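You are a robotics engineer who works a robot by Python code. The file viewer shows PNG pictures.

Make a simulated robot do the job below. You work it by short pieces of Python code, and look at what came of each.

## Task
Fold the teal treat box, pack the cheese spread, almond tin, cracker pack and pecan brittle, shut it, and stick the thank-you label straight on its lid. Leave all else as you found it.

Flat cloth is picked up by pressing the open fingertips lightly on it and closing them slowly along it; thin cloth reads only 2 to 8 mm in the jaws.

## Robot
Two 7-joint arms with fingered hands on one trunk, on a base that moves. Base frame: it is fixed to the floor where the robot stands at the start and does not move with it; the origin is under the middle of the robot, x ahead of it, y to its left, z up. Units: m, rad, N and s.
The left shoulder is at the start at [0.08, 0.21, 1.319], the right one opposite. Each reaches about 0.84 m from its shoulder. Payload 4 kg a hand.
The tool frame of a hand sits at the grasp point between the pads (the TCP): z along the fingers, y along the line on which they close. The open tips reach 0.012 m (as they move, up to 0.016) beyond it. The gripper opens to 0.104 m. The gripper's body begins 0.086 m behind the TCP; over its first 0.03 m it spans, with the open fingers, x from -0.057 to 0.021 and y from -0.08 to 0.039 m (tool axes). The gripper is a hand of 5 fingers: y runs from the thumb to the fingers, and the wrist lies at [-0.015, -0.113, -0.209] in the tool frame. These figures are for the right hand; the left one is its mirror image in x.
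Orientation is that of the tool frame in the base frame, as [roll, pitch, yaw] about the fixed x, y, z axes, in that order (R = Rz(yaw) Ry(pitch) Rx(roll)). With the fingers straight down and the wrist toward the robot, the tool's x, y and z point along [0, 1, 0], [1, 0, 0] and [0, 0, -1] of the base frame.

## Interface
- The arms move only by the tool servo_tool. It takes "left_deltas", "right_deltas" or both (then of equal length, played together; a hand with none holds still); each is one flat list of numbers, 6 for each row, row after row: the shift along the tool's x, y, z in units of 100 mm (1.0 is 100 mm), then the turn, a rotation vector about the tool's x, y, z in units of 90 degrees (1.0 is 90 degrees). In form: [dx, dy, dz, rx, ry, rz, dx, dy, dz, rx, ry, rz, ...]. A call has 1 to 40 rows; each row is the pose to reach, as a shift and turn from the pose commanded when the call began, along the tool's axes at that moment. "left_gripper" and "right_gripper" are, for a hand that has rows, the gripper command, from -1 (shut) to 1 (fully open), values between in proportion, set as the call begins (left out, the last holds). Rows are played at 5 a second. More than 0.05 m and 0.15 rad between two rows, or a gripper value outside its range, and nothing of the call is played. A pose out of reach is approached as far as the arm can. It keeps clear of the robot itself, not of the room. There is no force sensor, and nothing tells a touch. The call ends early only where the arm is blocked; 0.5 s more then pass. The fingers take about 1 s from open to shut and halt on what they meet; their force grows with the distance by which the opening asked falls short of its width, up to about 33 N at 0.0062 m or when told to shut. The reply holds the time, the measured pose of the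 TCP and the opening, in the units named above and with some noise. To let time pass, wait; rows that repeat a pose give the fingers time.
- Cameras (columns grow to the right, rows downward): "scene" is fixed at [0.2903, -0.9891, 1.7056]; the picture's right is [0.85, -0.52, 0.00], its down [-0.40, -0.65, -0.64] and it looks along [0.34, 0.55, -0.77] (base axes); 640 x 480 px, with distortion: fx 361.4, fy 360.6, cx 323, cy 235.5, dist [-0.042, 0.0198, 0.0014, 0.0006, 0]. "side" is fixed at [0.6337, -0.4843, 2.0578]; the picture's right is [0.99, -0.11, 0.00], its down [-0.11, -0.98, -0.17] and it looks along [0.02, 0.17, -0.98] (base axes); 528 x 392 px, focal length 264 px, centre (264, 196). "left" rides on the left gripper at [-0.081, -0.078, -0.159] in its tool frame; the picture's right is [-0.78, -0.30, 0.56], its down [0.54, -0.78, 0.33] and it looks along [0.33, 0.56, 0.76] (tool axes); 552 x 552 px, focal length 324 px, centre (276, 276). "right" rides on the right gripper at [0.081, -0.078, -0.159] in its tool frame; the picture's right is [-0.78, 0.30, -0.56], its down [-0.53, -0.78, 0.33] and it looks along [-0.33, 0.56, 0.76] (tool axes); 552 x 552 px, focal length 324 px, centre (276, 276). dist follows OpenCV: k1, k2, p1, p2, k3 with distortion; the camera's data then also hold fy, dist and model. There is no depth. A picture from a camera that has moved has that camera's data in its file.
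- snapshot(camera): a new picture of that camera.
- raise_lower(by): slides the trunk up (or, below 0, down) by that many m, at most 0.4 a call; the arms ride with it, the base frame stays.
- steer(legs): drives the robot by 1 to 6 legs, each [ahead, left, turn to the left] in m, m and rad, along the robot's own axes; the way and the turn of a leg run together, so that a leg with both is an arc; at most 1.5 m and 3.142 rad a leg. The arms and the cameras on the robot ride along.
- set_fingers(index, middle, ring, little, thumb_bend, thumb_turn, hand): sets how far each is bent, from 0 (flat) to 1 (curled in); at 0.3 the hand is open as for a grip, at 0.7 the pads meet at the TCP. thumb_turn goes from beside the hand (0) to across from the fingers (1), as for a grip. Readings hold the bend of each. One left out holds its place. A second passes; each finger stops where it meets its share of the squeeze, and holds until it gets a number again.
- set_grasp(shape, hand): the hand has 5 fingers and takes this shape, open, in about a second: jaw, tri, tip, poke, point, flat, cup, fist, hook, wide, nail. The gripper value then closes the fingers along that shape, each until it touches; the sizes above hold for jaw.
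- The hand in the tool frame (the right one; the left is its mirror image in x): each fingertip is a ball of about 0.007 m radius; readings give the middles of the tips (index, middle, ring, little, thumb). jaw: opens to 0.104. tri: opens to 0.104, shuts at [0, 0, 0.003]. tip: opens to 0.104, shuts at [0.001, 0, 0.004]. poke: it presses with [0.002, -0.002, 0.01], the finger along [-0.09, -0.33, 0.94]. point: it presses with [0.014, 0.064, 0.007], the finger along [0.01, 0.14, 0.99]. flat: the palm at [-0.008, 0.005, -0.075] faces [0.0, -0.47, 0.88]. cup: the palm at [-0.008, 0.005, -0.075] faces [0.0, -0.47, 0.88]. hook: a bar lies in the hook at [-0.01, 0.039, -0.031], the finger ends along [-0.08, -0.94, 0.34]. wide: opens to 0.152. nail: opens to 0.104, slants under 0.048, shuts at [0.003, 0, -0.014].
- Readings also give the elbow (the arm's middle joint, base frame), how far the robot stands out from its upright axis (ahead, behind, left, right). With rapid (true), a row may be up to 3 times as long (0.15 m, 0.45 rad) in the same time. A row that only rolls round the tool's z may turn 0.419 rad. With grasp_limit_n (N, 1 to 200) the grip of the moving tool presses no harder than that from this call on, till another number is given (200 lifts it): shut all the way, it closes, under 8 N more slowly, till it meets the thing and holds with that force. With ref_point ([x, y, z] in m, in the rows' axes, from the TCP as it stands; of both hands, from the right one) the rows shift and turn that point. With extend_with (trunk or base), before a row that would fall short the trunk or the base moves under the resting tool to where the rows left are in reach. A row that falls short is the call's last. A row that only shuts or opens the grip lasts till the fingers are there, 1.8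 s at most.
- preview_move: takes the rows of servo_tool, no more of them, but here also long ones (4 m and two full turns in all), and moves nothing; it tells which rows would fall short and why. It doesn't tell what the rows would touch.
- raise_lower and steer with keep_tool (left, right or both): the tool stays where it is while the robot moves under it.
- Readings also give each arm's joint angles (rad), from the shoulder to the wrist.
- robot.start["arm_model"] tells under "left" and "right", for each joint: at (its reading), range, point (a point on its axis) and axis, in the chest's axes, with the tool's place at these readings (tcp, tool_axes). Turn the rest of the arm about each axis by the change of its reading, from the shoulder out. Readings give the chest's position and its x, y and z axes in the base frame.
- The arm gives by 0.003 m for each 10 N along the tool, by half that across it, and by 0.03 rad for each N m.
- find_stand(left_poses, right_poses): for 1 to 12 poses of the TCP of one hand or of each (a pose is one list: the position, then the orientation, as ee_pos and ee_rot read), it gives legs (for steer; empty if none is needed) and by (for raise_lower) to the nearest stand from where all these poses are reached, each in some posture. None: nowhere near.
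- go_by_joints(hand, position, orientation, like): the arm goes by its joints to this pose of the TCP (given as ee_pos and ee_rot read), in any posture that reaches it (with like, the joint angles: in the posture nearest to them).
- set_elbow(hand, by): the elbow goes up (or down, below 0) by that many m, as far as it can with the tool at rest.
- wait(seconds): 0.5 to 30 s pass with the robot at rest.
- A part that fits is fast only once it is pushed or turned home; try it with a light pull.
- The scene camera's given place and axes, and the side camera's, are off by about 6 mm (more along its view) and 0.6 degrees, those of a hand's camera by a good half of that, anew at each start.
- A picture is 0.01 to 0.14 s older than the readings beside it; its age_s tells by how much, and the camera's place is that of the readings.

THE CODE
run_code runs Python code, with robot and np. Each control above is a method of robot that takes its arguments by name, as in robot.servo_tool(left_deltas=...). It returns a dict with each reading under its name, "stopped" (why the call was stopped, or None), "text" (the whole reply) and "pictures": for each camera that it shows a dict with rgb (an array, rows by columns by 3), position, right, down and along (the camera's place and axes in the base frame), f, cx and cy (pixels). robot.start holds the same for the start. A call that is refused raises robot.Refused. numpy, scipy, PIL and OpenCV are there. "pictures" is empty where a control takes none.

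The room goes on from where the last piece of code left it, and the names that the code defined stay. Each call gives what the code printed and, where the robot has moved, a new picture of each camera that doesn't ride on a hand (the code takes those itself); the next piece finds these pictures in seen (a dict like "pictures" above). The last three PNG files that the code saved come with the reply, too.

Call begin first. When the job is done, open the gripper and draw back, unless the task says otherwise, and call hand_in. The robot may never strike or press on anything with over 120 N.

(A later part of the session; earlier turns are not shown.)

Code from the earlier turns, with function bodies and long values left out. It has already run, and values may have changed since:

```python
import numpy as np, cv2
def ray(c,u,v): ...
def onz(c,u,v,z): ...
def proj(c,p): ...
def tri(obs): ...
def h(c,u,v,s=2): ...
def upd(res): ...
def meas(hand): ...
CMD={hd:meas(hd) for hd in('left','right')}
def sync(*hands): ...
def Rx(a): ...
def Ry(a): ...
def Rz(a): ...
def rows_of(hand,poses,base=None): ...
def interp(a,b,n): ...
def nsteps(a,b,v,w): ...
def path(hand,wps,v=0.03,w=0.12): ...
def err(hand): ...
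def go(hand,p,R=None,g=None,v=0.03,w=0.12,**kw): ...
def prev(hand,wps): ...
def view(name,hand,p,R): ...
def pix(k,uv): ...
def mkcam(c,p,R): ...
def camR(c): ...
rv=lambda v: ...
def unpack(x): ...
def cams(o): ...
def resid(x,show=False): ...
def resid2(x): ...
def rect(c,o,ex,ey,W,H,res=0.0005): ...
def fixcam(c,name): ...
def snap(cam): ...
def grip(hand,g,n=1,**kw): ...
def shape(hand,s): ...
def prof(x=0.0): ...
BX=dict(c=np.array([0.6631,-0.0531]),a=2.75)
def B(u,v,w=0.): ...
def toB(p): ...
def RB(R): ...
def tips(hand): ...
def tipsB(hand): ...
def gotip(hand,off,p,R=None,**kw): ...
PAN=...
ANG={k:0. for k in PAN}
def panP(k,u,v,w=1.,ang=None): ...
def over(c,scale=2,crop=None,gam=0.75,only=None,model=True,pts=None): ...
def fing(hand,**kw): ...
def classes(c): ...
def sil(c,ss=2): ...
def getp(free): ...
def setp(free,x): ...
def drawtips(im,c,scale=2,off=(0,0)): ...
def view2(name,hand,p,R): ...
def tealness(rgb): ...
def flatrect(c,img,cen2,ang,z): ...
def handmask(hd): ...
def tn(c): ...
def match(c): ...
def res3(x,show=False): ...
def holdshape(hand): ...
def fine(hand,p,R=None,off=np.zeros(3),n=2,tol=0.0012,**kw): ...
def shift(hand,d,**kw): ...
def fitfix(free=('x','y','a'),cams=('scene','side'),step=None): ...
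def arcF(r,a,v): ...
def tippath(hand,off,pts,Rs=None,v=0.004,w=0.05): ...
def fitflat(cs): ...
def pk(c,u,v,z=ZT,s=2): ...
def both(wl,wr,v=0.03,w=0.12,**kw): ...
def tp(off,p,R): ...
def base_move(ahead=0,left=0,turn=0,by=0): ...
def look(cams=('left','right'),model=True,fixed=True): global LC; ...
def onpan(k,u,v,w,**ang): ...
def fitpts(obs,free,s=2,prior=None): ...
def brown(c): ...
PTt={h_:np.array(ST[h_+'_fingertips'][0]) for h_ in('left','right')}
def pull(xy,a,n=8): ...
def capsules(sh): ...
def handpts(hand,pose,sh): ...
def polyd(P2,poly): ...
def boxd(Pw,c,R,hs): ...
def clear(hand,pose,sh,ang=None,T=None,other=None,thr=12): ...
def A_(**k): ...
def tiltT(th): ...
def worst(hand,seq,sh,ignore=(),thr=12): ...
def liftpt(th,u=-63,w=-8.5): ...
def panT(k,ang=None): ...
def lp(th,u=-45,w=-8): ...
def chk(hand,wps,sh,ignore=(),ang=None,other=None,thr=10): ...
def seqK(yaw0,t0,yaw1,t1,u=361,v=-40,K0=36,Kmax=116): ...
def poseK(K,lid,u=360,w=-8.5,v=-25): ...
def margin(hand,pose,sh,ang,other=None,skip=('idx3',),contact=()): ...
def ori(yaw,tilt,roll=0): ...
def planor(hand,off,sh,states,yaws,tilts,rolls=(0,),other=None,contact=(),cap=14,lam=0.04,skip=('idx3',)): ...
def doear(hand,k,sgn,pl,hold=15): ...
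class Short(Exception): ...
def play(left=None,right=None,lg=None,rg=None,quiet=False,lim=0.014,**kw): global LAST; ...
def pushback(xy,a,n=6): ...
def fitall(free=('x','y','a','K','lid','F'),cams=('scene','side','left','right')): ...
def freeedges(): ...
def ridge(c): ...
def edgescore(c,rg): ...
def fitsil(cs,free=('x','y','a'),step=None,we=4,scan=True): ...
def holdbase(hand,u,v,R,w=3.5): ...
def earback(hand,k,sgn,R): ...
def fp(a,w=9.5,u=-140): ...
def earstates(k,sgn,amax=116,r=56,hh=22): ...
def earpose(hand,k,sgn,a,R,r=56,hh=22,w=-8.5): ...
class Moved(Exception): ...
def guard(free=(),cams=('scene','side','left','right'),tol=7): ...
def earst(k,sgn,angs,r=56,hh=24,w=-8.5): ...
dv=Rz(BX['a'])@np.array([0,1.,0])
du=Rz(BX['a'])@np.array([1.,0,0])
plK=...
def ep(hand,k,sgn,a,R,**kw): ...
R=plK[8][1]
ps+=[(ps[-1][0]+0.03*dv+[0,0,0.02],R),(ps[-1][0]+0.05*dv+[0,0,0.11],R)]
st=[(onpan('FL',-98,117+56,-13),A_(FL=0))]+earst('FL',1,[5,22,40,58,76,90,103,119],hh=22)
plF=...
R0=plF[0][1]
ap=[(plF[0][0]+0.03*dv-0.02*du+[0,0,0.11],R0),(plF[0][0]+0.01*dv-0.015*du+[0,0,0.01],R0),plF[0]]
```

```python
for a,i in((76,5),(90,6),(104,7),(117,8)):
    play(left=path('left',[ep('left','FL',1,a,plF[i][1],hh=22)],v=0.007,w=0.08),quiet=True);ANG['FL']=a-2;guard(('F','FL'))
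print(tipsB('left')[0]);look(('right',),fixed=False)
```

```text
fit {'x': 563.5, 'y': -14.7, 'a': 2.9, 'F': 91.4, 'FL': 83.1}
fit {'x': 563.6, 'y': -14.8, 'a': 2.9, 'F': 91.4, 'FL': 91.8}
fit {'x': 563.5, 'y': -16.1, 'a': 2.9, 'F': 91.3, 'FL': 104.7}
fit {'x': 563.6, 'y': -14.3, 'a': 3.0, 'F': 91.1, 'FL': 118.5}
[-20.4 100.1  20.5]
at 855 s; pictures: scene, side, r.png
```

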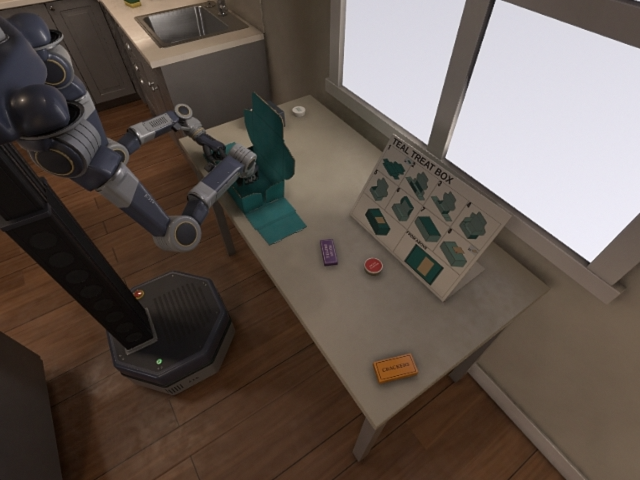

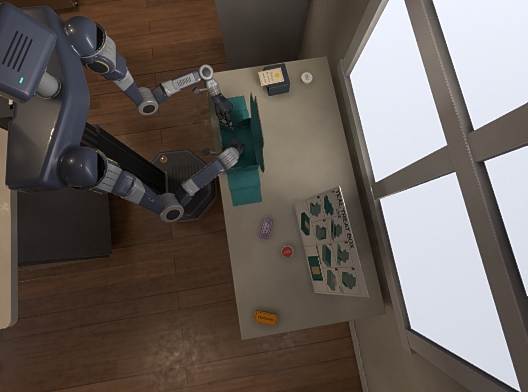

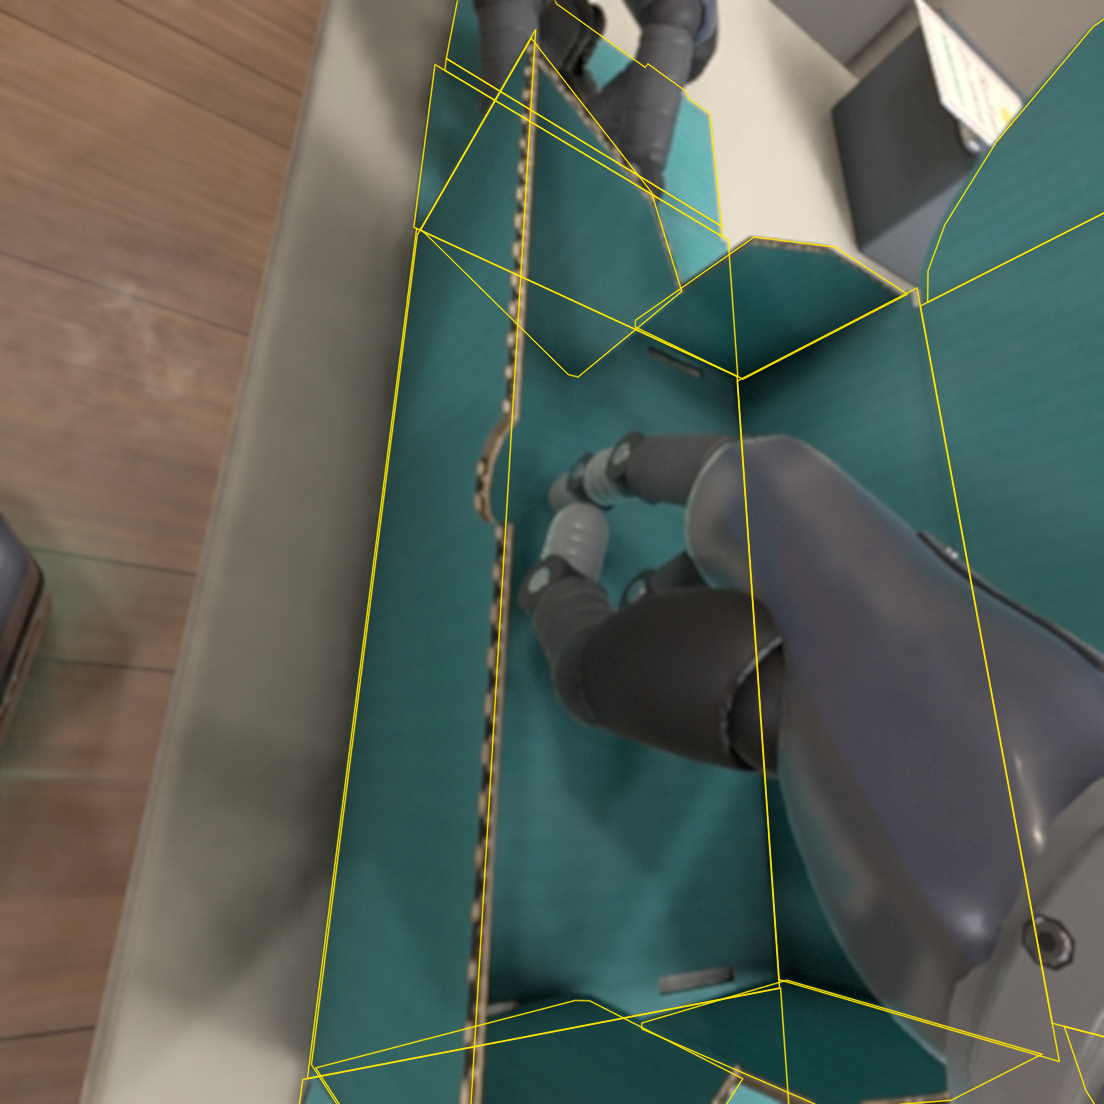

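```python
upd(robot.wait(seconds=12))
R=plF[8][1]
ps=[ep('left','FL',1,a,R,hh=22) for a in(105,90,75)]
ps+=[(ps[-1][0]+0.03*dv+[0,0,0.02],R),(ps[-1][0]+0.05*dv+[0,0,0.11],R)]
chk('left',ps,'point',ang=A_(FL=88),ignore=('idx3/FL','idx2/FL'))
play(left=path('left',ps,v=0.01),quiet=True);ANG['FL']=90;upd(robot.wait(seconds=0.5));guard(('K','lid','KL','F','FL'));look()
```

```text
chk left {'idx1/FL': -2, 'th3/FL': 7}
fit {'x': 564.9, 'y': -15.8, 'a': 3.0, 'K': 83.2, 'lid': 0.2, 'KL': 98.3, 'F': 90.8, 'FL': 95.1}
at 872 s; pictures: scene, side, l.png, r.png, s.png
```

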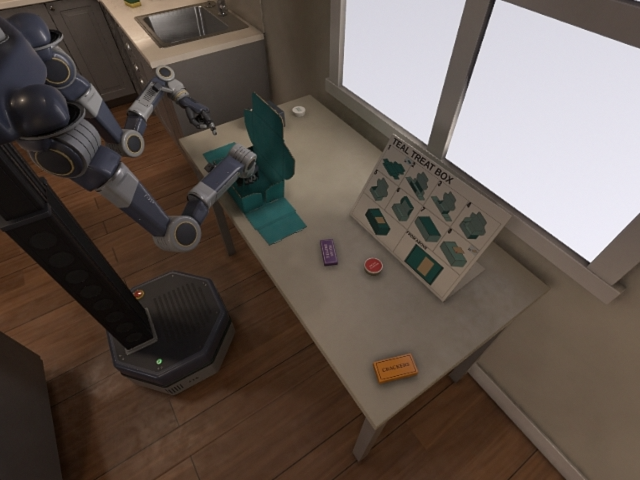

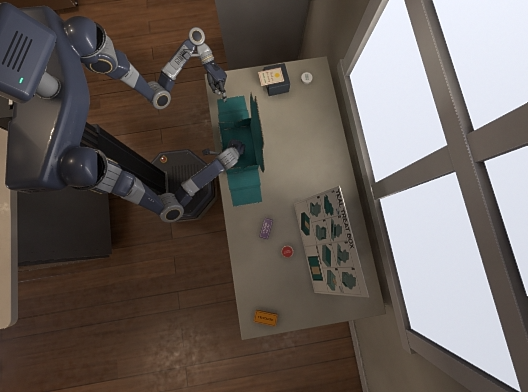

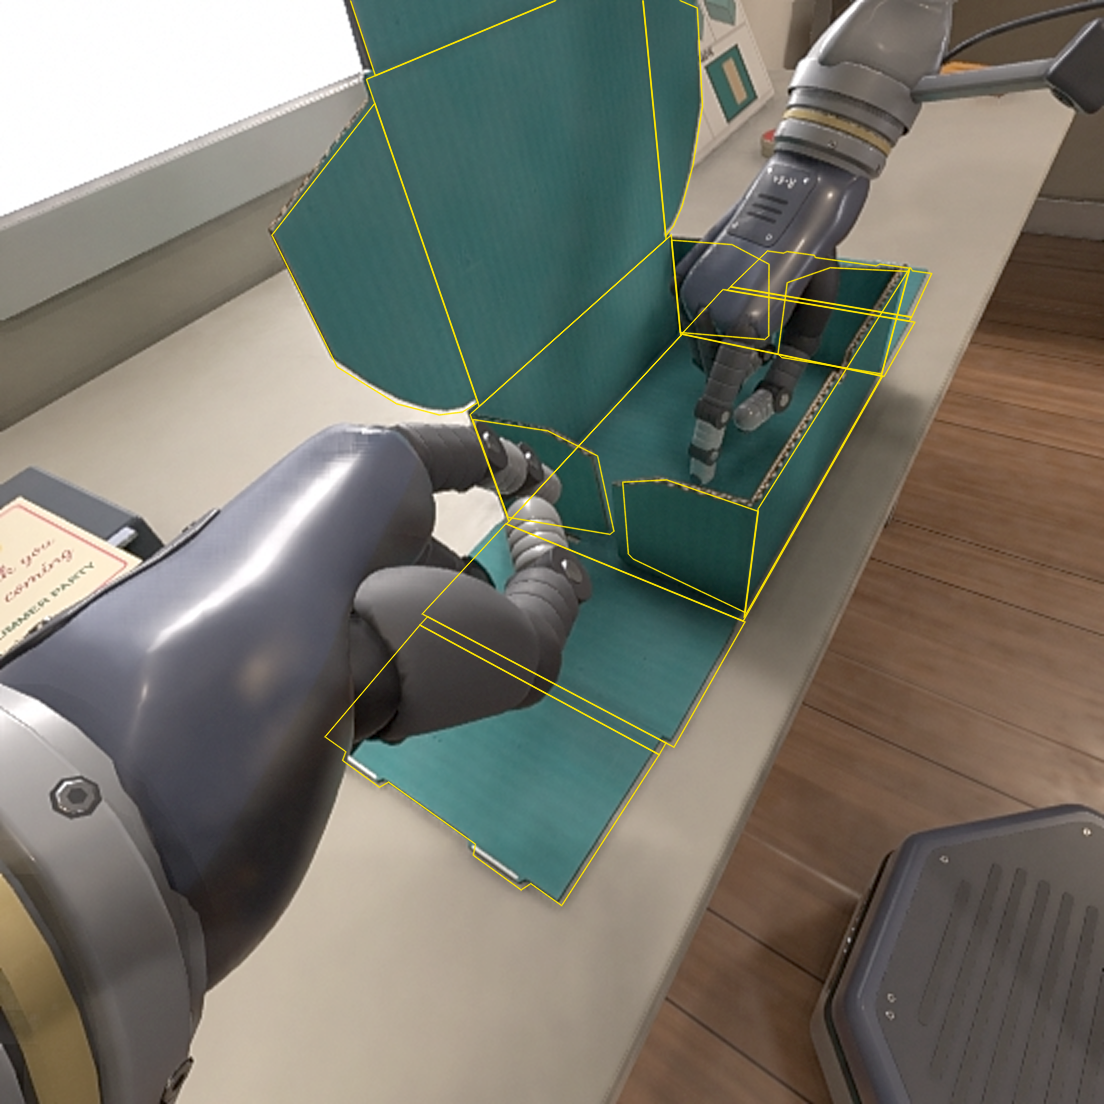

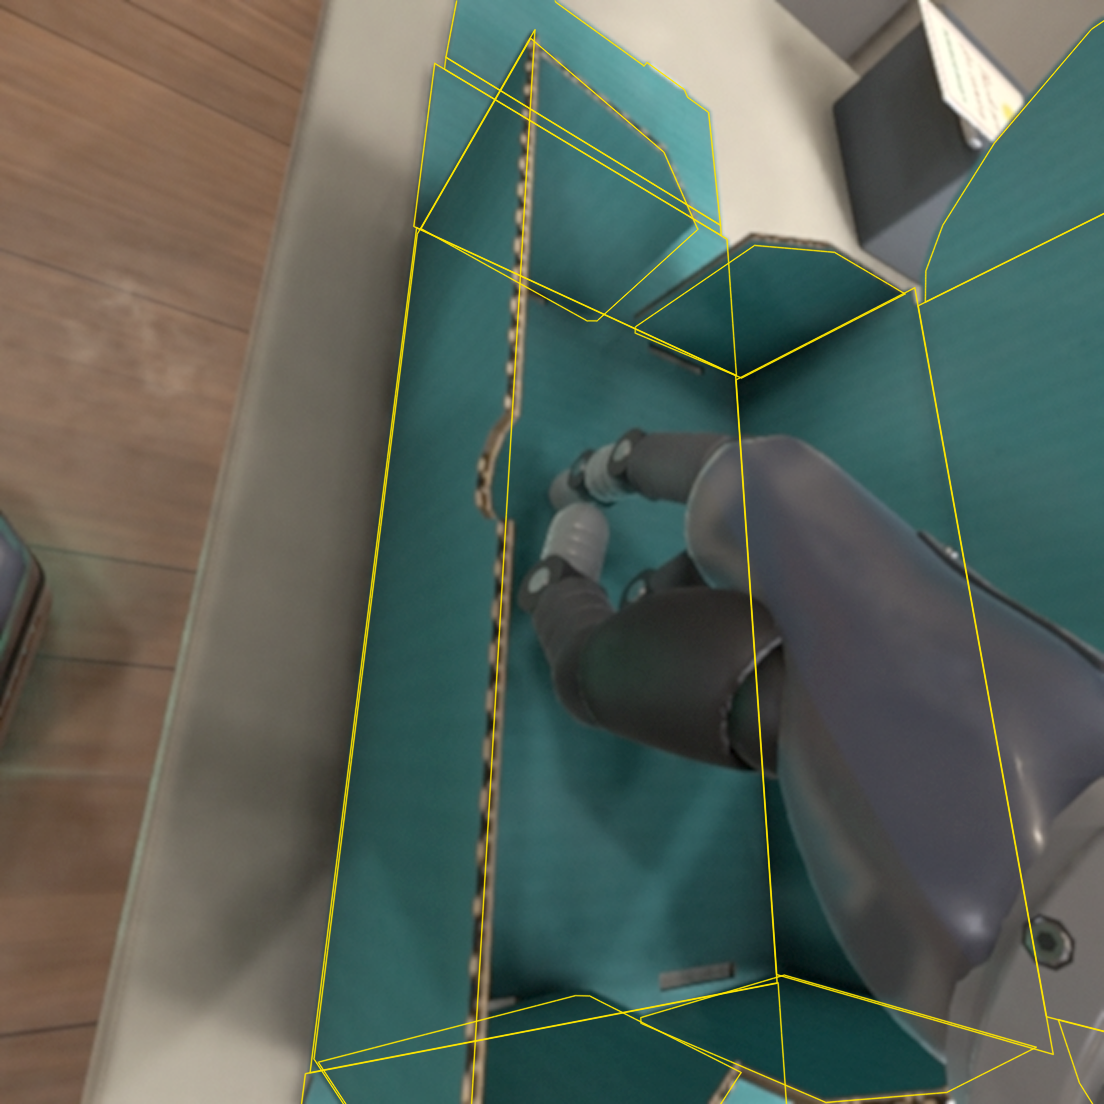

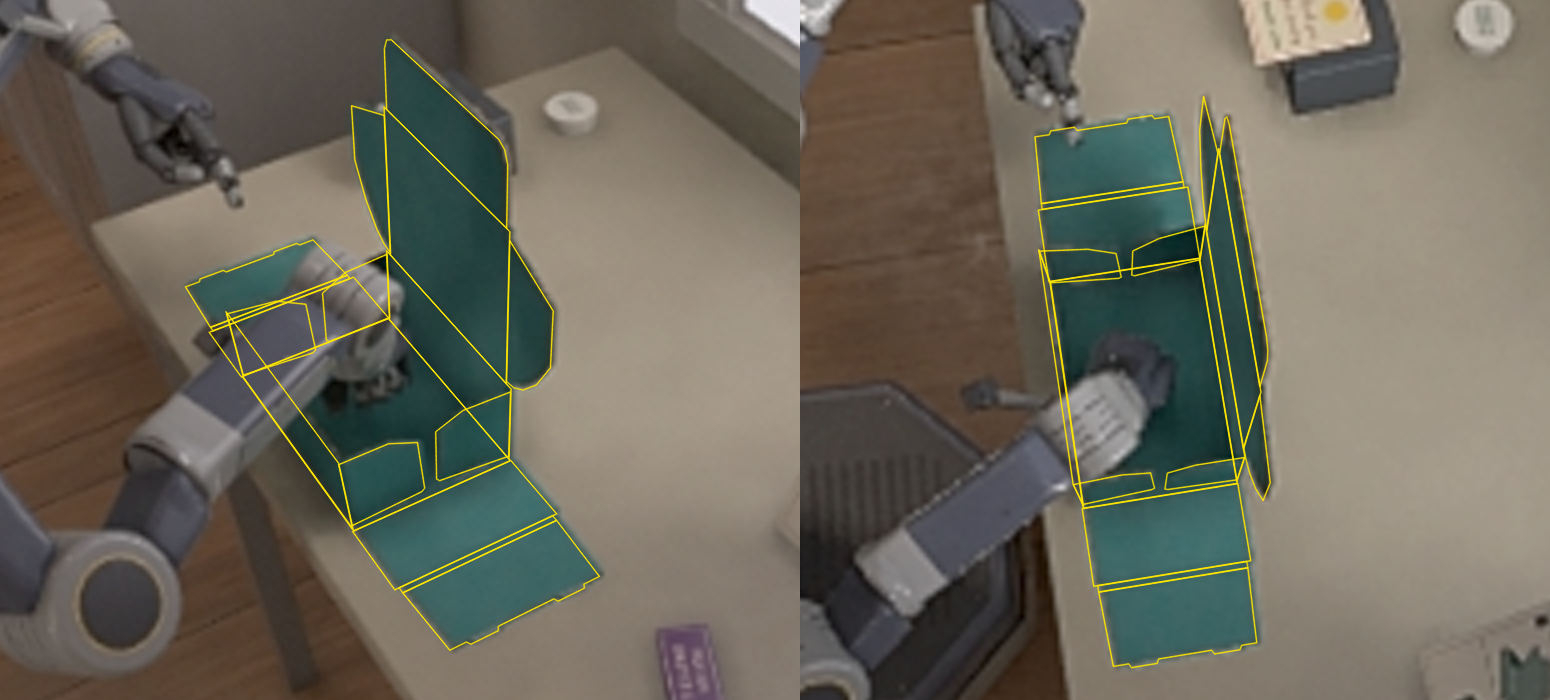

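```python
for k in('base','F','K','FL','OL','SL','IL','WL','lid','tuck'): print(k,PAN[k][:3],np.round(np.array(PAN[k][3]),1).tolist())
```

```text
base (None, None, None) [[-76.5, -120.0], [77.0, -120.0], [77.0, 120.0], [-76.5, 120.0]]
F ('base', (-76, 0), (-1, 0)) [[-76.0, -117.5], [-153.5, -117.5], [-153.5, 117.5], [-76.0, 117.5]]
K ('base', (77, 0), (1, 0)) [[77.0, -117.5], [155.5, -117.5], [155.5, 117.5], [77.0, 117.5]]
FL ('F', (0, 117), (0, 1)) [[-79.5, 117.0], [-79.5, 186.0], [-82.0, 189.0], [-136.0, 189.0], [-149.0, 163.0], [-151.5, 117.0]]
OL ('base', (0, 120), (0, 1)) [[-77.5, 120.0], [-77.5, 199.0], [77.5, 199.0], [77.5, 120.0]]
SL ('OL', (0, 199), (0, 1)) [[-73.5, 199.0], [-73.5, 205.5], [73.5, 205.5], [73.5, 199.0]]
IL ('SL', (0, 205.5), (0, 1)) [[-73.5, 205.5], [-70.0, 280.0], [-55.0, 280.0], [-53.0, 284.0], [-28.0, 284.0], [-26.0, 280.0], [26.0, 280.0], [28.0, 284.0], [53.0, 284.0], [55.0, 280.0], [70.0, 280.0], [73.5, 205.5]]
WL ('lid', (0, 109.5), (0, 1)) [[158.0, 109.5], [160.0, 122.0], [168.0, 137.0], [188.0, 158.0], [219.0, 178.0], [273.5, 178.0], [297.0, 109.5]]
lid ('K', (155.5, 0), (1, 0)) [[155.5, -109.5], [305.0, -109.5], [305.0, 109.5], [155.5, 109.5]]
tuck ('lid', (305, 0), (1, 0)) [[305.0, -104.5], [360.0, -104.0], [370.0, -99.0], [374.0, -90.0], [374.0, 90.0], [370.0, 99.0], [360.0, 104.0], [305.0, 104.5]]
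at 872 s; pictures: none, as the robot has not moved
```

```python
def oth(hand,sh='point'):
    o='right' if hand=='left' else 'left';return (o,CMD[o],sh)
def nplan(hand,k,u,v,side,a1,pre=9,yaws=None,tilts=(20,10,0,-10,-20,-30,-45,-60,-75),rolls=(-45,-30,-15,0,15,30,45),osh='point'):
    "side +1: from the inner face, -1: from the outer face"
    w=10 if side>0 else -7
    yaws=yaws or (range(-120,16,15) if hand=='left' else range(-15,121,15))
    st=[(onpan(k,u,v,w+side*pre),A_()),(onpan(k,u,v,w,**{k:a1}),A_(**{k:a1}))]
    pl=planor(hand,PTt[hand],'point',st,yaws,tilts,rolls,other=oth(hand,osh),lam=1.0)
    R=pl[0][1];return [tp(PTt[hand],p,R) for p,a in st]
def bestin(hand,pose,sh='point',osh='point',L=0.09,ang=None):
    "straight way out from a pose with the best clearance"
    best=None;o=handpts(*oth(hand,osh))
    for dd in [(0,0,1),(0,.5,1),(0,-.5,1),(.5,0,1),(-.5,0,1),(0,1,.5),(0,-1,.5),(0,1,.15),(0,-1,.15),(-1,0,.3),(-.5,.5,1),(-.5,-.5,1),(-1,1,.3),(-1,-1,.3)]:
        dd=Rz(BX['a'])@(np.array(dd)/np.linalg.norm(dd))
        m=[min(25,margin(hand,(pose[0]+dd*s,pose[1]),sh,ang,o,skip=())) for s in np.linspace(0.01,L,7)]
        sc=min(m)+0.3*np.mean(m)
        if best is None or sc>best[0]: best=(sc,dd,min(m))
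    print('way in',np.round(best[1],2),round(best[2]));return (pose[0]+best[1]*L,pose[1])
nK=nplan('left','K',77+58,100,-1,89.5);wK=bestin('left',nK[0])
nF=nplan('left','F',-76-64,75,1,85.5);wF=bestin('left',nF[0])
nKL=nplan('left','KL',77+50,117+52,1,83);wKL=bestin('left',nKL[0])
nFL=nplan('left','FL',-76-52,117+52,1,83);wFL=bestin('left',nFL[0])
```

```text
[((-45, -20, -45), 5), ((-45, -20, -45), 3)]
way in [-0.05  0.99  0.15] 11
[((-15, 20, 0), 12), ((-15, 20, 0), 13)]
way in [0.45 0.02 0.89] 18
[((-60, 20, 15), 12), ((-60, 20, 15), 11)]
way in [ 0.02 -0.45  0.89] 18
[((-120, 20, 0), 8), ((-120, 20, 0), 11)]
way in [ 0.02 -0.45  0.89] 17
at 872 s; pictures: none, as the robot has not moved
```

```python
print(clear('left',nK[0],'point'),clear('left',nK[1],'point',A_(K=89.5)))
nK=nplan('left','K',77+45,106,-1,90,yaws=range(-105,-14,15),rolls=(-75,-60,-45,-30,-15,0));wK=bestin('left',nK[0])
print(clear('left',nK[0],'point'),clear('left',nK[1],'point',A_(K=90)))
mid=(wK[0]+[0,0.02,0.1]-0.05*du,wK[1])
chk('left',[mid,wK,nK[0]],'point',other=oth('left'));_=prev('left',[mid,wK]+nK)
```

```text
{'th3/K': 6, 'palm/WL': 6, 'th3/KL': 7, 'th3/WL': 8, 'idx1/WL': 8, 'idx3/K': 10} {'idx3/K': 1, 'palm/WL': 4, 'idx1/WL': 4, 'idx2/K': 6, 'idx2/KL': 6, 'idx2/WL': 7, 'idx3/KL': 8, 'th3/KL': 8, 'idx2/lid': 9, 'th3/K': 10, 'idx1/K': 10, 'th3/WL': 10, 'idx3/lid': 11, 'idx1/KL': 11}
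[((-45, -10, -45), 11), ((-45, -10, -45), 12)]
way in [-0.05  0.89  0.45] 5
{'idx3/K': 10, 'th3/K': 12} {'idx3/K': 1, 'idx3/KL': 5, 'idx2/K': 9, 'idx2/KL': 9}
chk left {'idx3/K': 9, 'idx3/KL': 9}
every row is in reach
left fingertips at the last pose, as now bent (base frame): [[0.646, 0.097, 0.844], [0.619, 0.185, 0.859], [0.626, 0.198, 0.852], [0.633, 0.207, 0.847], [0.627, 0.13, 0.862]]
at 872 s; pictures: scene, side
```

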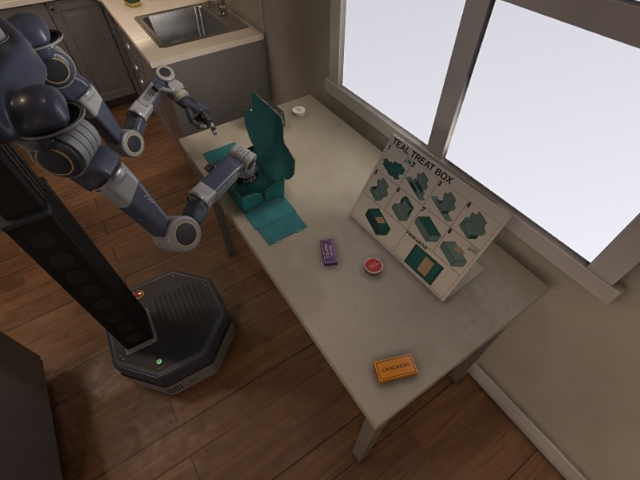

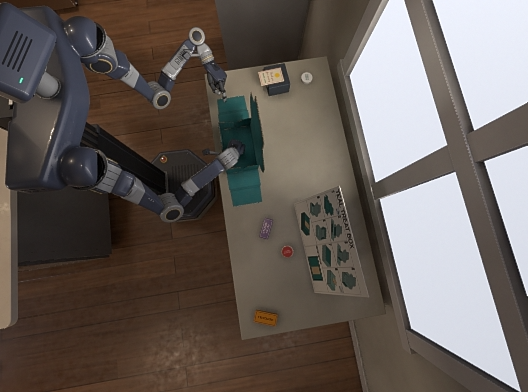

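```python
tgt=tp(PTt['left'],onpan('K',77+45,106,-7,K=89.5),nK[0][1])
play(left=path('left',[mid,wK]),quiet=True);play(left=path('left',[nK[0]],v=0.015),quiet=True)
play(left=path('left',[tgt],v=0.003));print(tipsB('left')[0]);ANG['K']=88;guard(('K','lid'))
play(left=path('left',[nK[0]],v=0.005)+path('left',[nK[0]],v=0.1),quiet=True);guard(('K','lid'));look(('left',))
```

```text
left [0.602  0.1397 0.8266] err mm [ 1.8  2.1 -1.7] deg [ 0.3 -0.1  0.2] gap 0.0
[ 88.1 108.4  44.4]
fit {'x': 566.3, 'y': -15.7, 'a': 3.1, 'K': 88.1, 'lid': 2.9}
fit {'x': 566.1, 'y': -15.7, 'a': 3.2, 'K': 88.6, 'lid': 1.8}
at 879 s; pictures: scene, side, l.png, s.png
```

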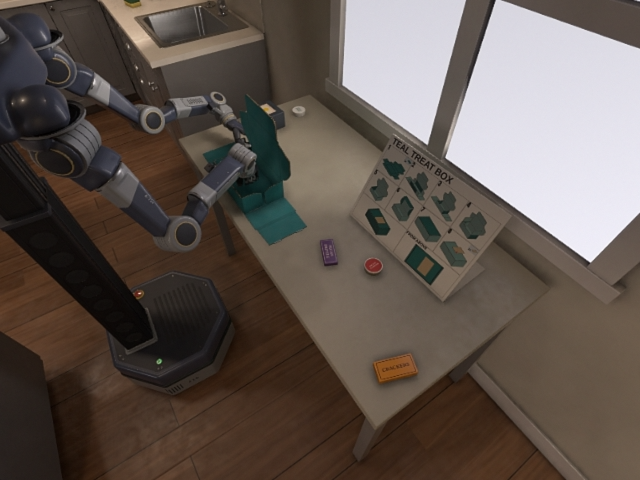

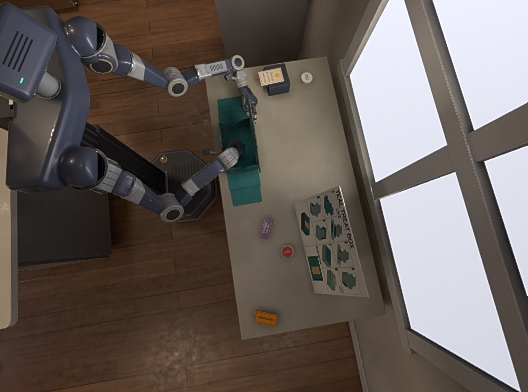

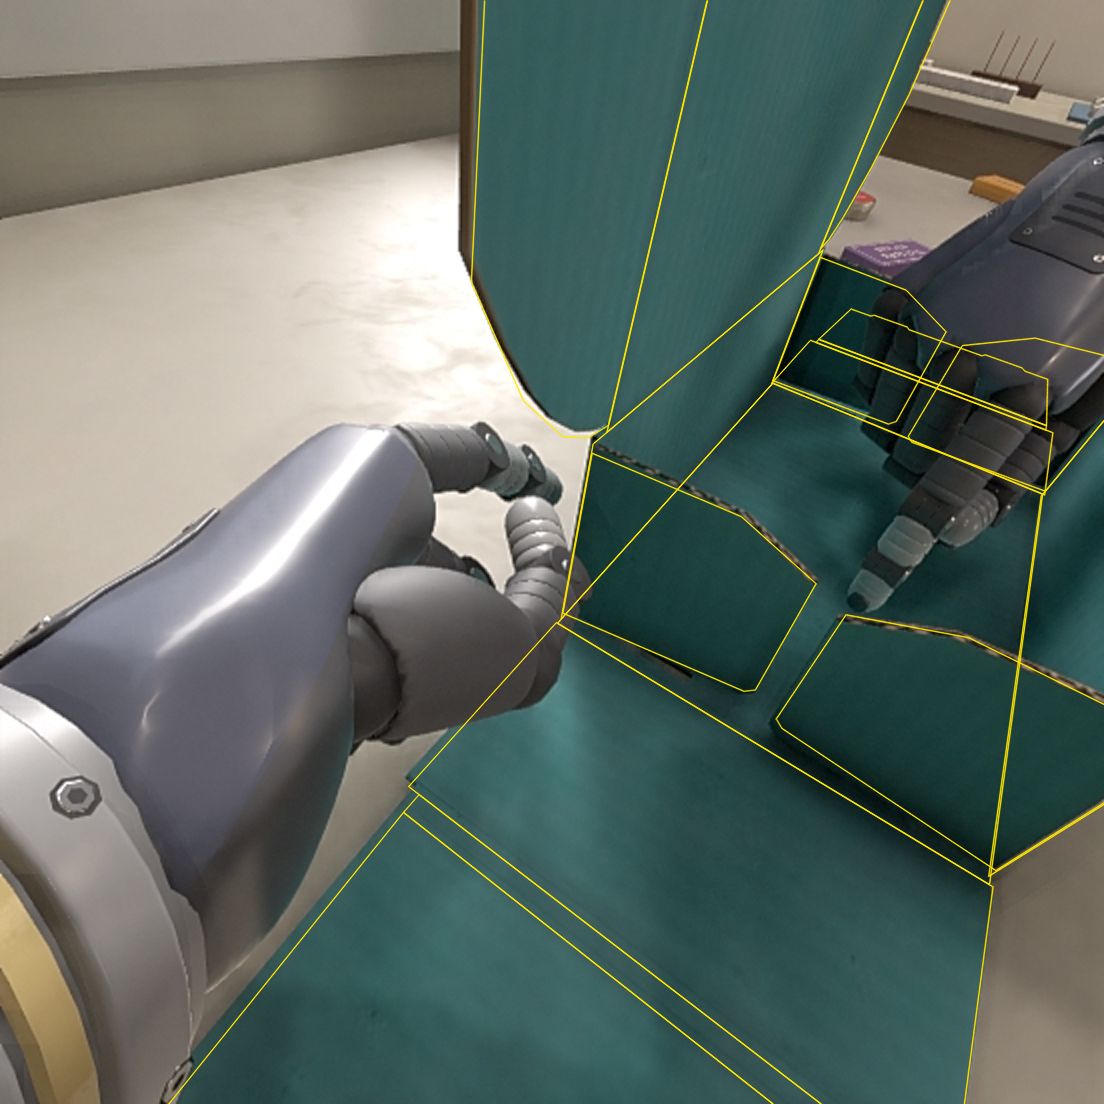

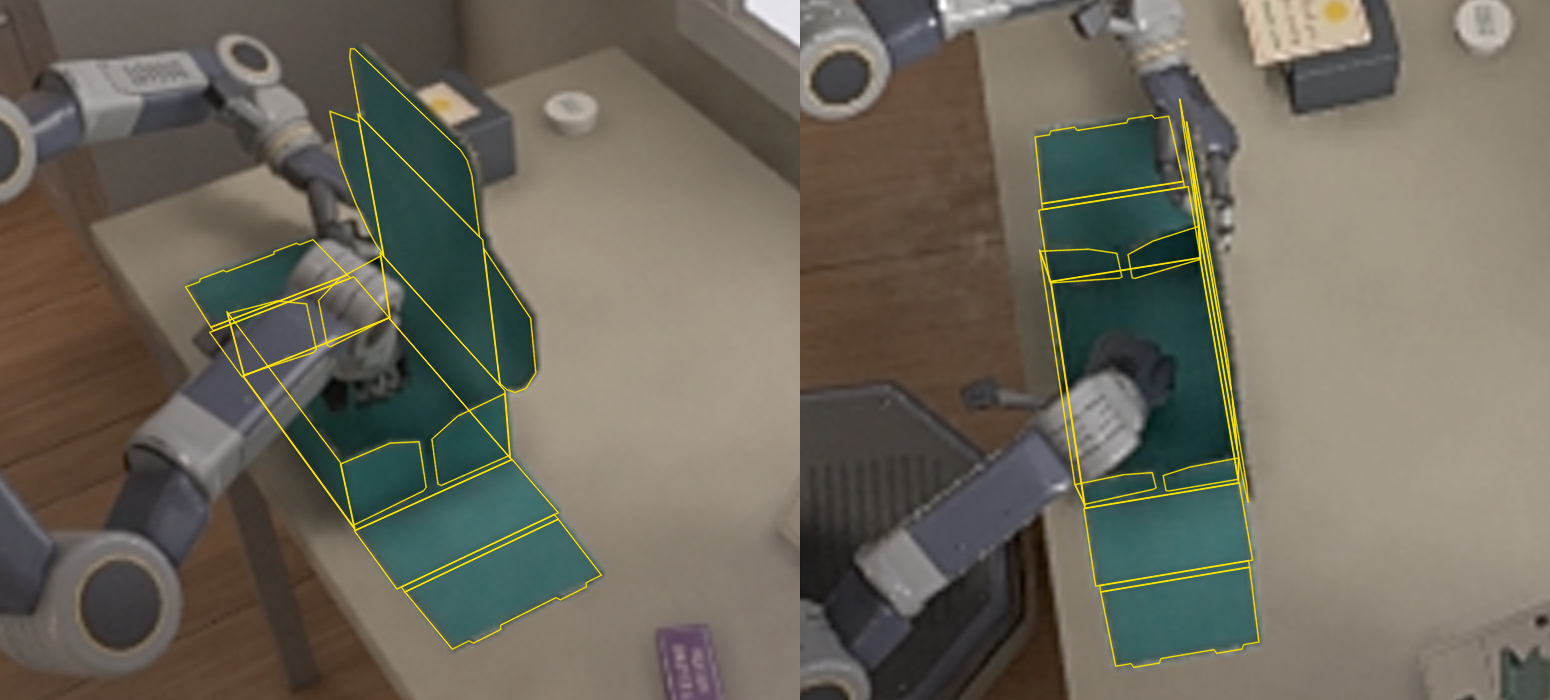

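```python
ANG['lid']=0
chk('left',[wK,mid],'point',other=oth('left'))
play(left=path('left',[wK],v=0.015),quiet=True);play(left=path('left',[mid]),quiet=True)
def nudge(hand,k,u,v,side,a1,via=None,osh='point',**kw):
    n_=nplan(hand,k,u,v,side,a1,osh=osh,**kw);w_=bestin(hand,n_[0],osh=osh)
    wl=(via or [])+[w_,n_[0]]
    o_=chk(hand,wl,'point',other=oth(hand,osh))
    if o_ and min(v_ for k_,v_ in o_.items())<3: print('not clear');return None
    r_=prev(hand,wl+[n_[1]])
    if 'short' in r_['text']: return None
    play(**{hand:path(hand,wl[:-1])},quiet=True);play(**{hand:path(hand,wl[-1:],v=0.015)},quiet=True)
    play(**{hand:path(hand,n_[1:],v=0.004)+[n_[1]]*3},quiet=True);print('tip',tipsB(hand)[0],'wanted',toB(n_[1][0]+n_[1][1]@PTt[hand]))
    play(**{hand:path(hand,n_[:1],v=0.006)},quiet=True);play(**{hand:path(hand,[w_],v=0.02)},quiet=True);ANG[k]=a1+2
    return w_
via=[tp(PTt['left'],B(-20,190,160),ori(-30,0,-10))]
nudge('left','KL',77+50,117+52,1,84,via=via,yaws=range(-75,-14,15))
guard(('K','lid','KL','F','FL'));look(('right',),fixed=False)
```

```text
chk left {}
[((-60, 20, 15), 11), ((-60, 20, 15), 11)]
way in [-0.39 -0.43  0.82] 16
chk left {'idx3/KL': 9}
every row is in reach
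left fingertips at the last pose, as now bent (base frame): [[0.586, 0.101, 0.851], [0.563, 0.141, 0.932], [0.574, 0.149, 0.942], [0.583, 0.153, 0.949], [0.564, 0.111, 0.885]]
tip [ 24.7 116.2  53.7] wanted [ 25.5915 113.4848  52.2817]
fit {'x': 566.4, 'y': -15.5, 'a': 3.0, 'K': 89.0, 'lid': 0.4, 'KL': 86.4, 'F': 90.9, 'FL': 93.0}
at 891 s; pictures: scene, side, r.png
```

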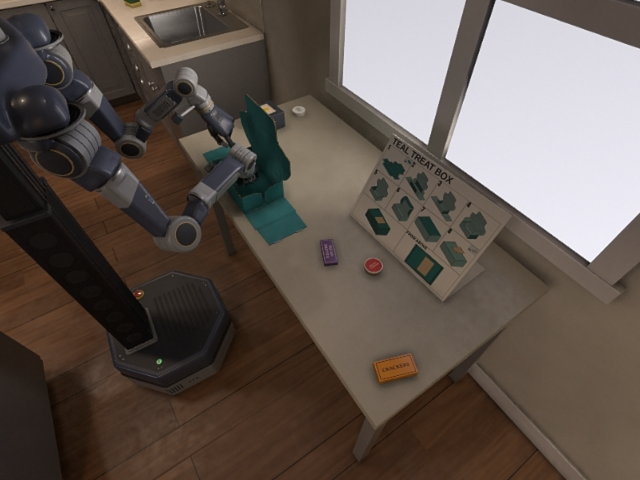

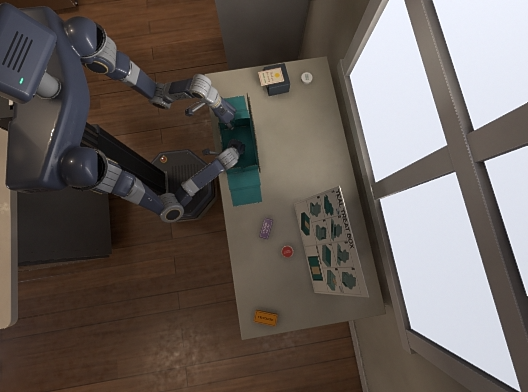

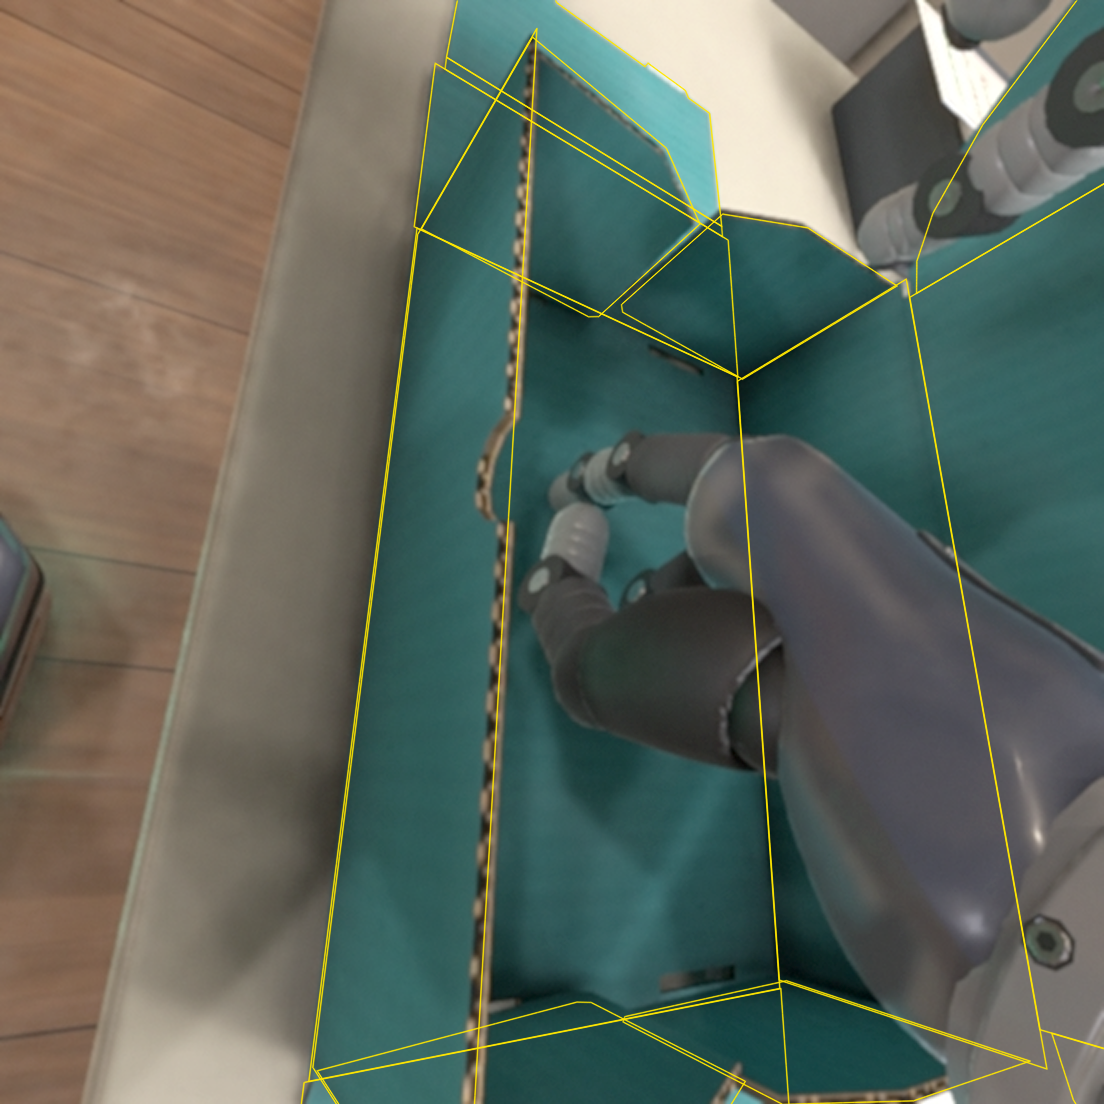

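```python
nudge('left','F',-76-64,75,1,87,yaws=range(-60,-14,15))
guard(('F','FL'))
nudge('left','FL',-76-52,117+58,1,86,yaws=range(-90,-14,15))
guard(('K','lid','KL','F','FL'));look(('right',),fixed=False)
```

```text
[((-15, 20, 0), 12), ((-15, 20, 0), 13)]
way in [0.45 0.02 0.89] 18
chk left {'idx3/F': 10}
every row is in reach
left fingertips at the last pose, as now bent (base frame): [[0.492, 0.057, 0.864], [0.453, 0.09, 0.941], [0.455, 0.105, 0.948], [0.459, 0.117, 0.952], [0.472, 0.059, 0.9]]
tip [-68.8  76.4  64. ] wanted [-70.3618  75.      65.3833]
fit {'x': 566.3, 'y': -15.5, 'a': 3.1, 'F': 88.4, 'FL': 96.4}
[((-90, 20, 0), 7), ((-90, 20, 0), 11)]
way in [ 0.02 -0.45  0.89] 16
chk left {'th3/FL': 7, 'idx3/FL': 10}
every row is in reach
left fingertips at the last pose, as now bent (base frame): [[0.542, 0.097, 0.853], [0.564, 0.144, 0.931], [0.578, 0.146, 0.938], [0.59, 0.145, 0.941], [0.538, 0.118, 0.89]]
tip [-16.8 113.1  53.3] wanted [-19.0281 112.0678  54.6552]
fit {'x': 566.5, 'y': -15.6, 'a': 2.9, 'K': 88.8, 'lid': 0.4, 'KL': 86.3, 'F': 88.2, 'FL': 87.9}
at 907 s; pictures: scene, side, r.png
```

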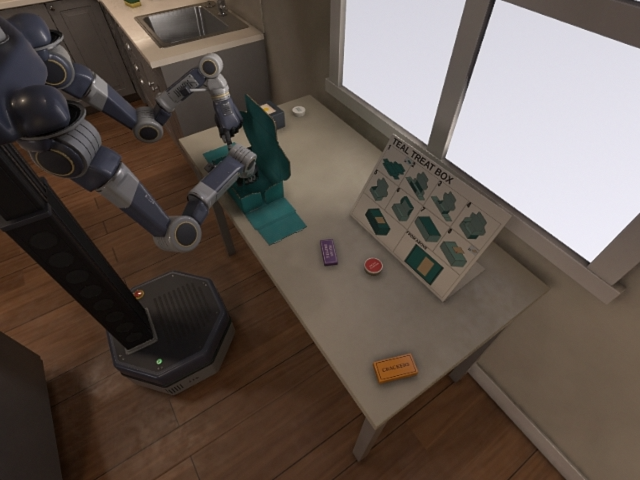

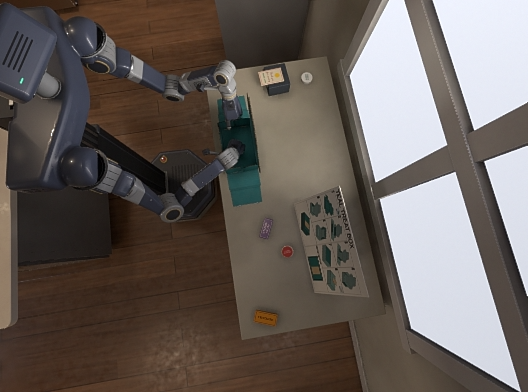

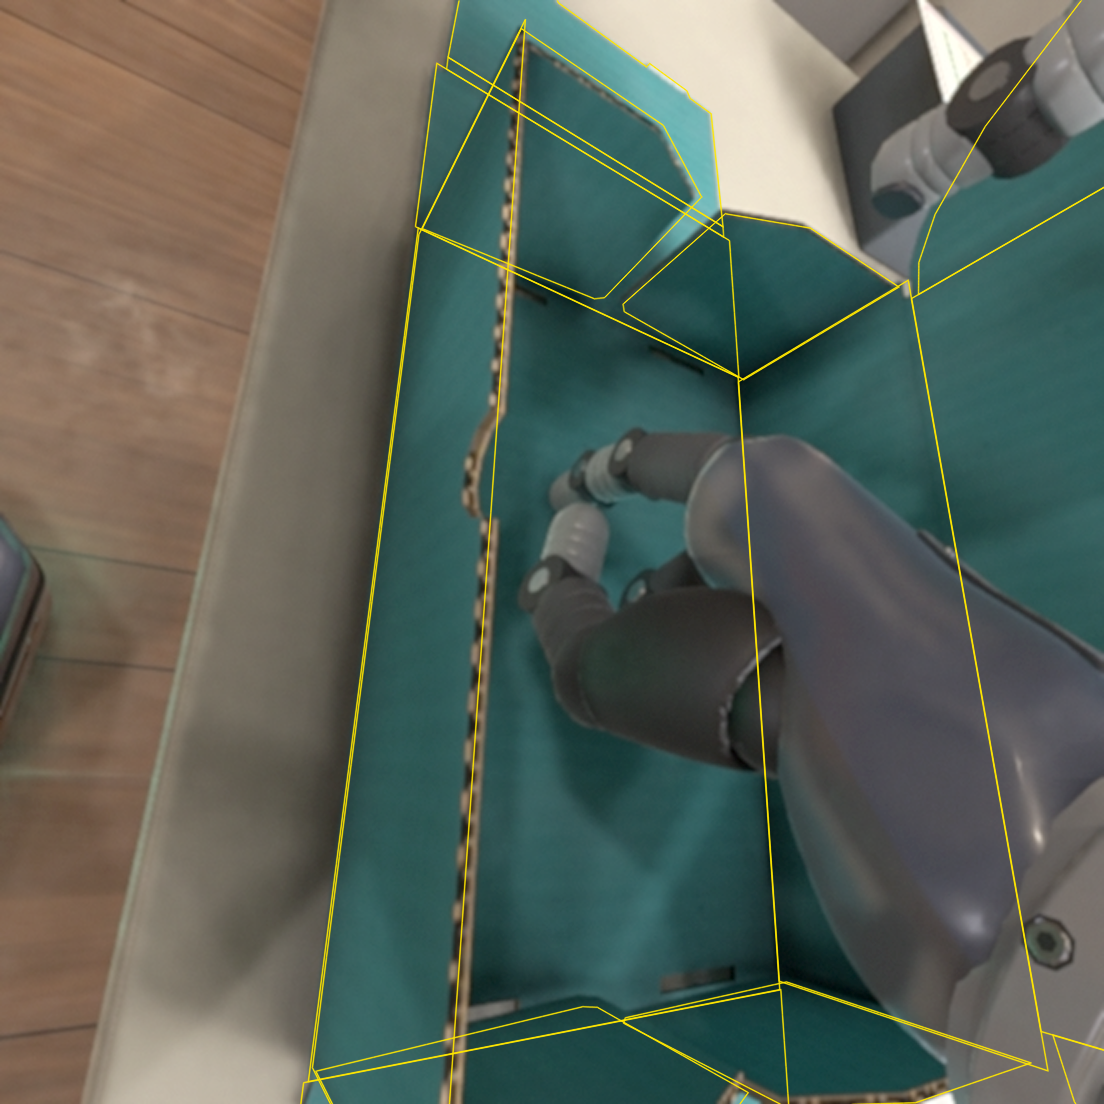

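```python
def swivel_plan(hand,th,v0=245,n=6,R=None):
    o='right' if hand=='left' else 'left';s=1 if hand=='left' else -1
    R=R if R is not None else ori(-25*s,8)
    piv=CMD[o][0]+CMD[o][1]@PTt[o]
    a0=tp(PTt[hand],B(86,s*v0,4.5),R);a1=tp(PTt[hand],B(77.5,s*v0,4.5),R)
    def rot(p,t): Q=Rz(t);c=np.array([piv[0],piv[1],0]);return (c+Q@(p[0]-c),Q@p[1])
    return a0,a1,rot,piv
a0,a1,rot,piv=swivel_plan('left',20)
ap=[(CMD['left'][0]+[-0.02,0.05,0.03],CMD['left'][1]),(a0[0]+[-0.03,0.015,0.13],a0[1]),(a0[0]+[0,0,0.015],a0[1]),a0]
chk('left',ap,'point',other=oth('left'))
_=prev('left',ap+[rot(a1,t) for t in(5,10,15,20)]);_=prev('right',[rot(CMD['right'],t) for t in(5,10,15,20)])
```

```text
chk left {'idx3/table': -3, 'idx3/IL': 7}
every row is in reach
left fingertips at the last pose, as now bent (base frame): [[0.554, 0.25, 0.803], [0.494, 0.276, 0.869], [0.492, 0.291, 0.876], [0.493, 0.303, 0.88], [0.526, 0.248, 0.834]]
every row is in reach
right fingertips at the last pose, as now bent (base frame): [[0.548, 0.017, 0.803], [0.572, -0.046, 0.868], [0.587, -0.047, 0.873], [0.6, -0.047, 0.877], [0.545, -0.012, 0.833]]
at 907 s; pictures: scene, side
```

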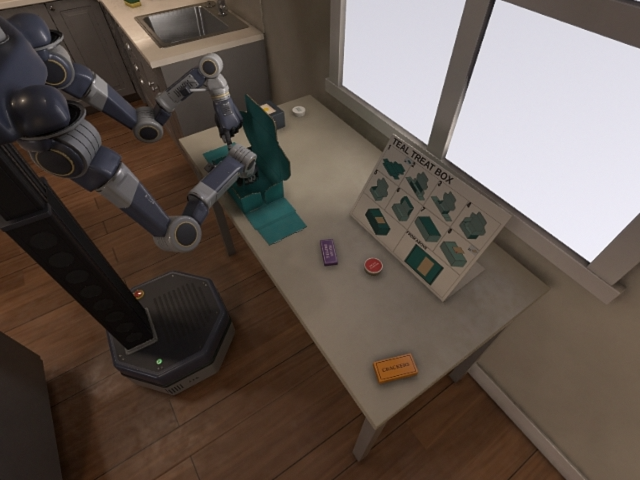

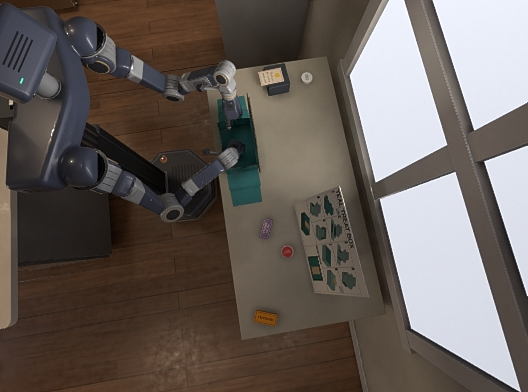

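```python
play(left=path('left',ap[:3]),quiet=True);play(left=path('left',ap[3:],v=0.004))
r0=(CMD['right'][0]+[0,0,0.0045],CMD['right'][1]);play(right=path('right',[r0],v=0.003));print(tipsB('right')[0],tipsB('left')[0])
play(left=path('left',[a1],v=0.003),quiet=True)
c0,A0=BX['c'].copy(),BX['a']
def setrot(t): BX['c']=piv[:2]+Rz(t)[:2,:2]@(c0-piv[:2]);BX['a']=A0+t
both([rot(a1,t) for t in(2.5,5,7.5,10)],[rot(r0,t) for t in(2.5,5,7.5,10)],v=0.007)
setrot(10);print(BX);guard(('K','lid'));print(tipsB('right')[0],tipsB('left')[0])
both([rot(a1,t) for t in(12.5,15,17.5,20)],[rot(r0,t) for t in(12.5,15,17.5,20)],v=0.007)
setrot(20);print(BX);guard(('K','lid'));print(tipsB('right')[0],tipsB('left')[0]);look()
```

```text
left [0.5894 0.2701 0.8145] err mm [2.  0.6 1.3] deg [-0.2 -0.4 -0.1] gap 0.0961
right [ 0.5427 -0.048   0.816 ] err mm [ 0.3 -2.6  2.4] deg [ 0.1 -0.   0.2] gap 0.096
[-15.4  31.3  10.4] [ 88.9 244.5   6.5]
left [0.5373 0.2707 0.8139] err mm [2.4 0.3 0.7] deg [-0.  -1.   0.3] gap 0.0
right [ 0.5519 -0.0467  0.8158] err mm [-1.6 -1.   2.2] deg [-0.  -0.3 -0.1] gap 0.096
{'c': array([ 0.5721, -0.0122]), 'a': np.float64(12.918414761172489)}
fit {'x': 565.4, 'y': -14.7, 'a': 10.2, 'K': 86.6, 'lid': 3.2}
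Traceback (most recent call last):
  File "code104", line 7, in <module>
    setrot(10);print(BX);guard(('K','lid'));print(tipsB('right')[0],tipsB('left')[0])
                         ~~~~~^^^^^^^^^^^^^
  File "code75", line 11, in guard
    if np.hypot(*d[:2])>tol or abs(d[2])>tol*0.4: look();raise Moved(d)
                                                         ^^^^^^^^^^^^^^
Moved: [-6.6493 -2.5476 -2.753 ]
at 917 s; pictures: scene, side, l.png, r.png, s.png
```

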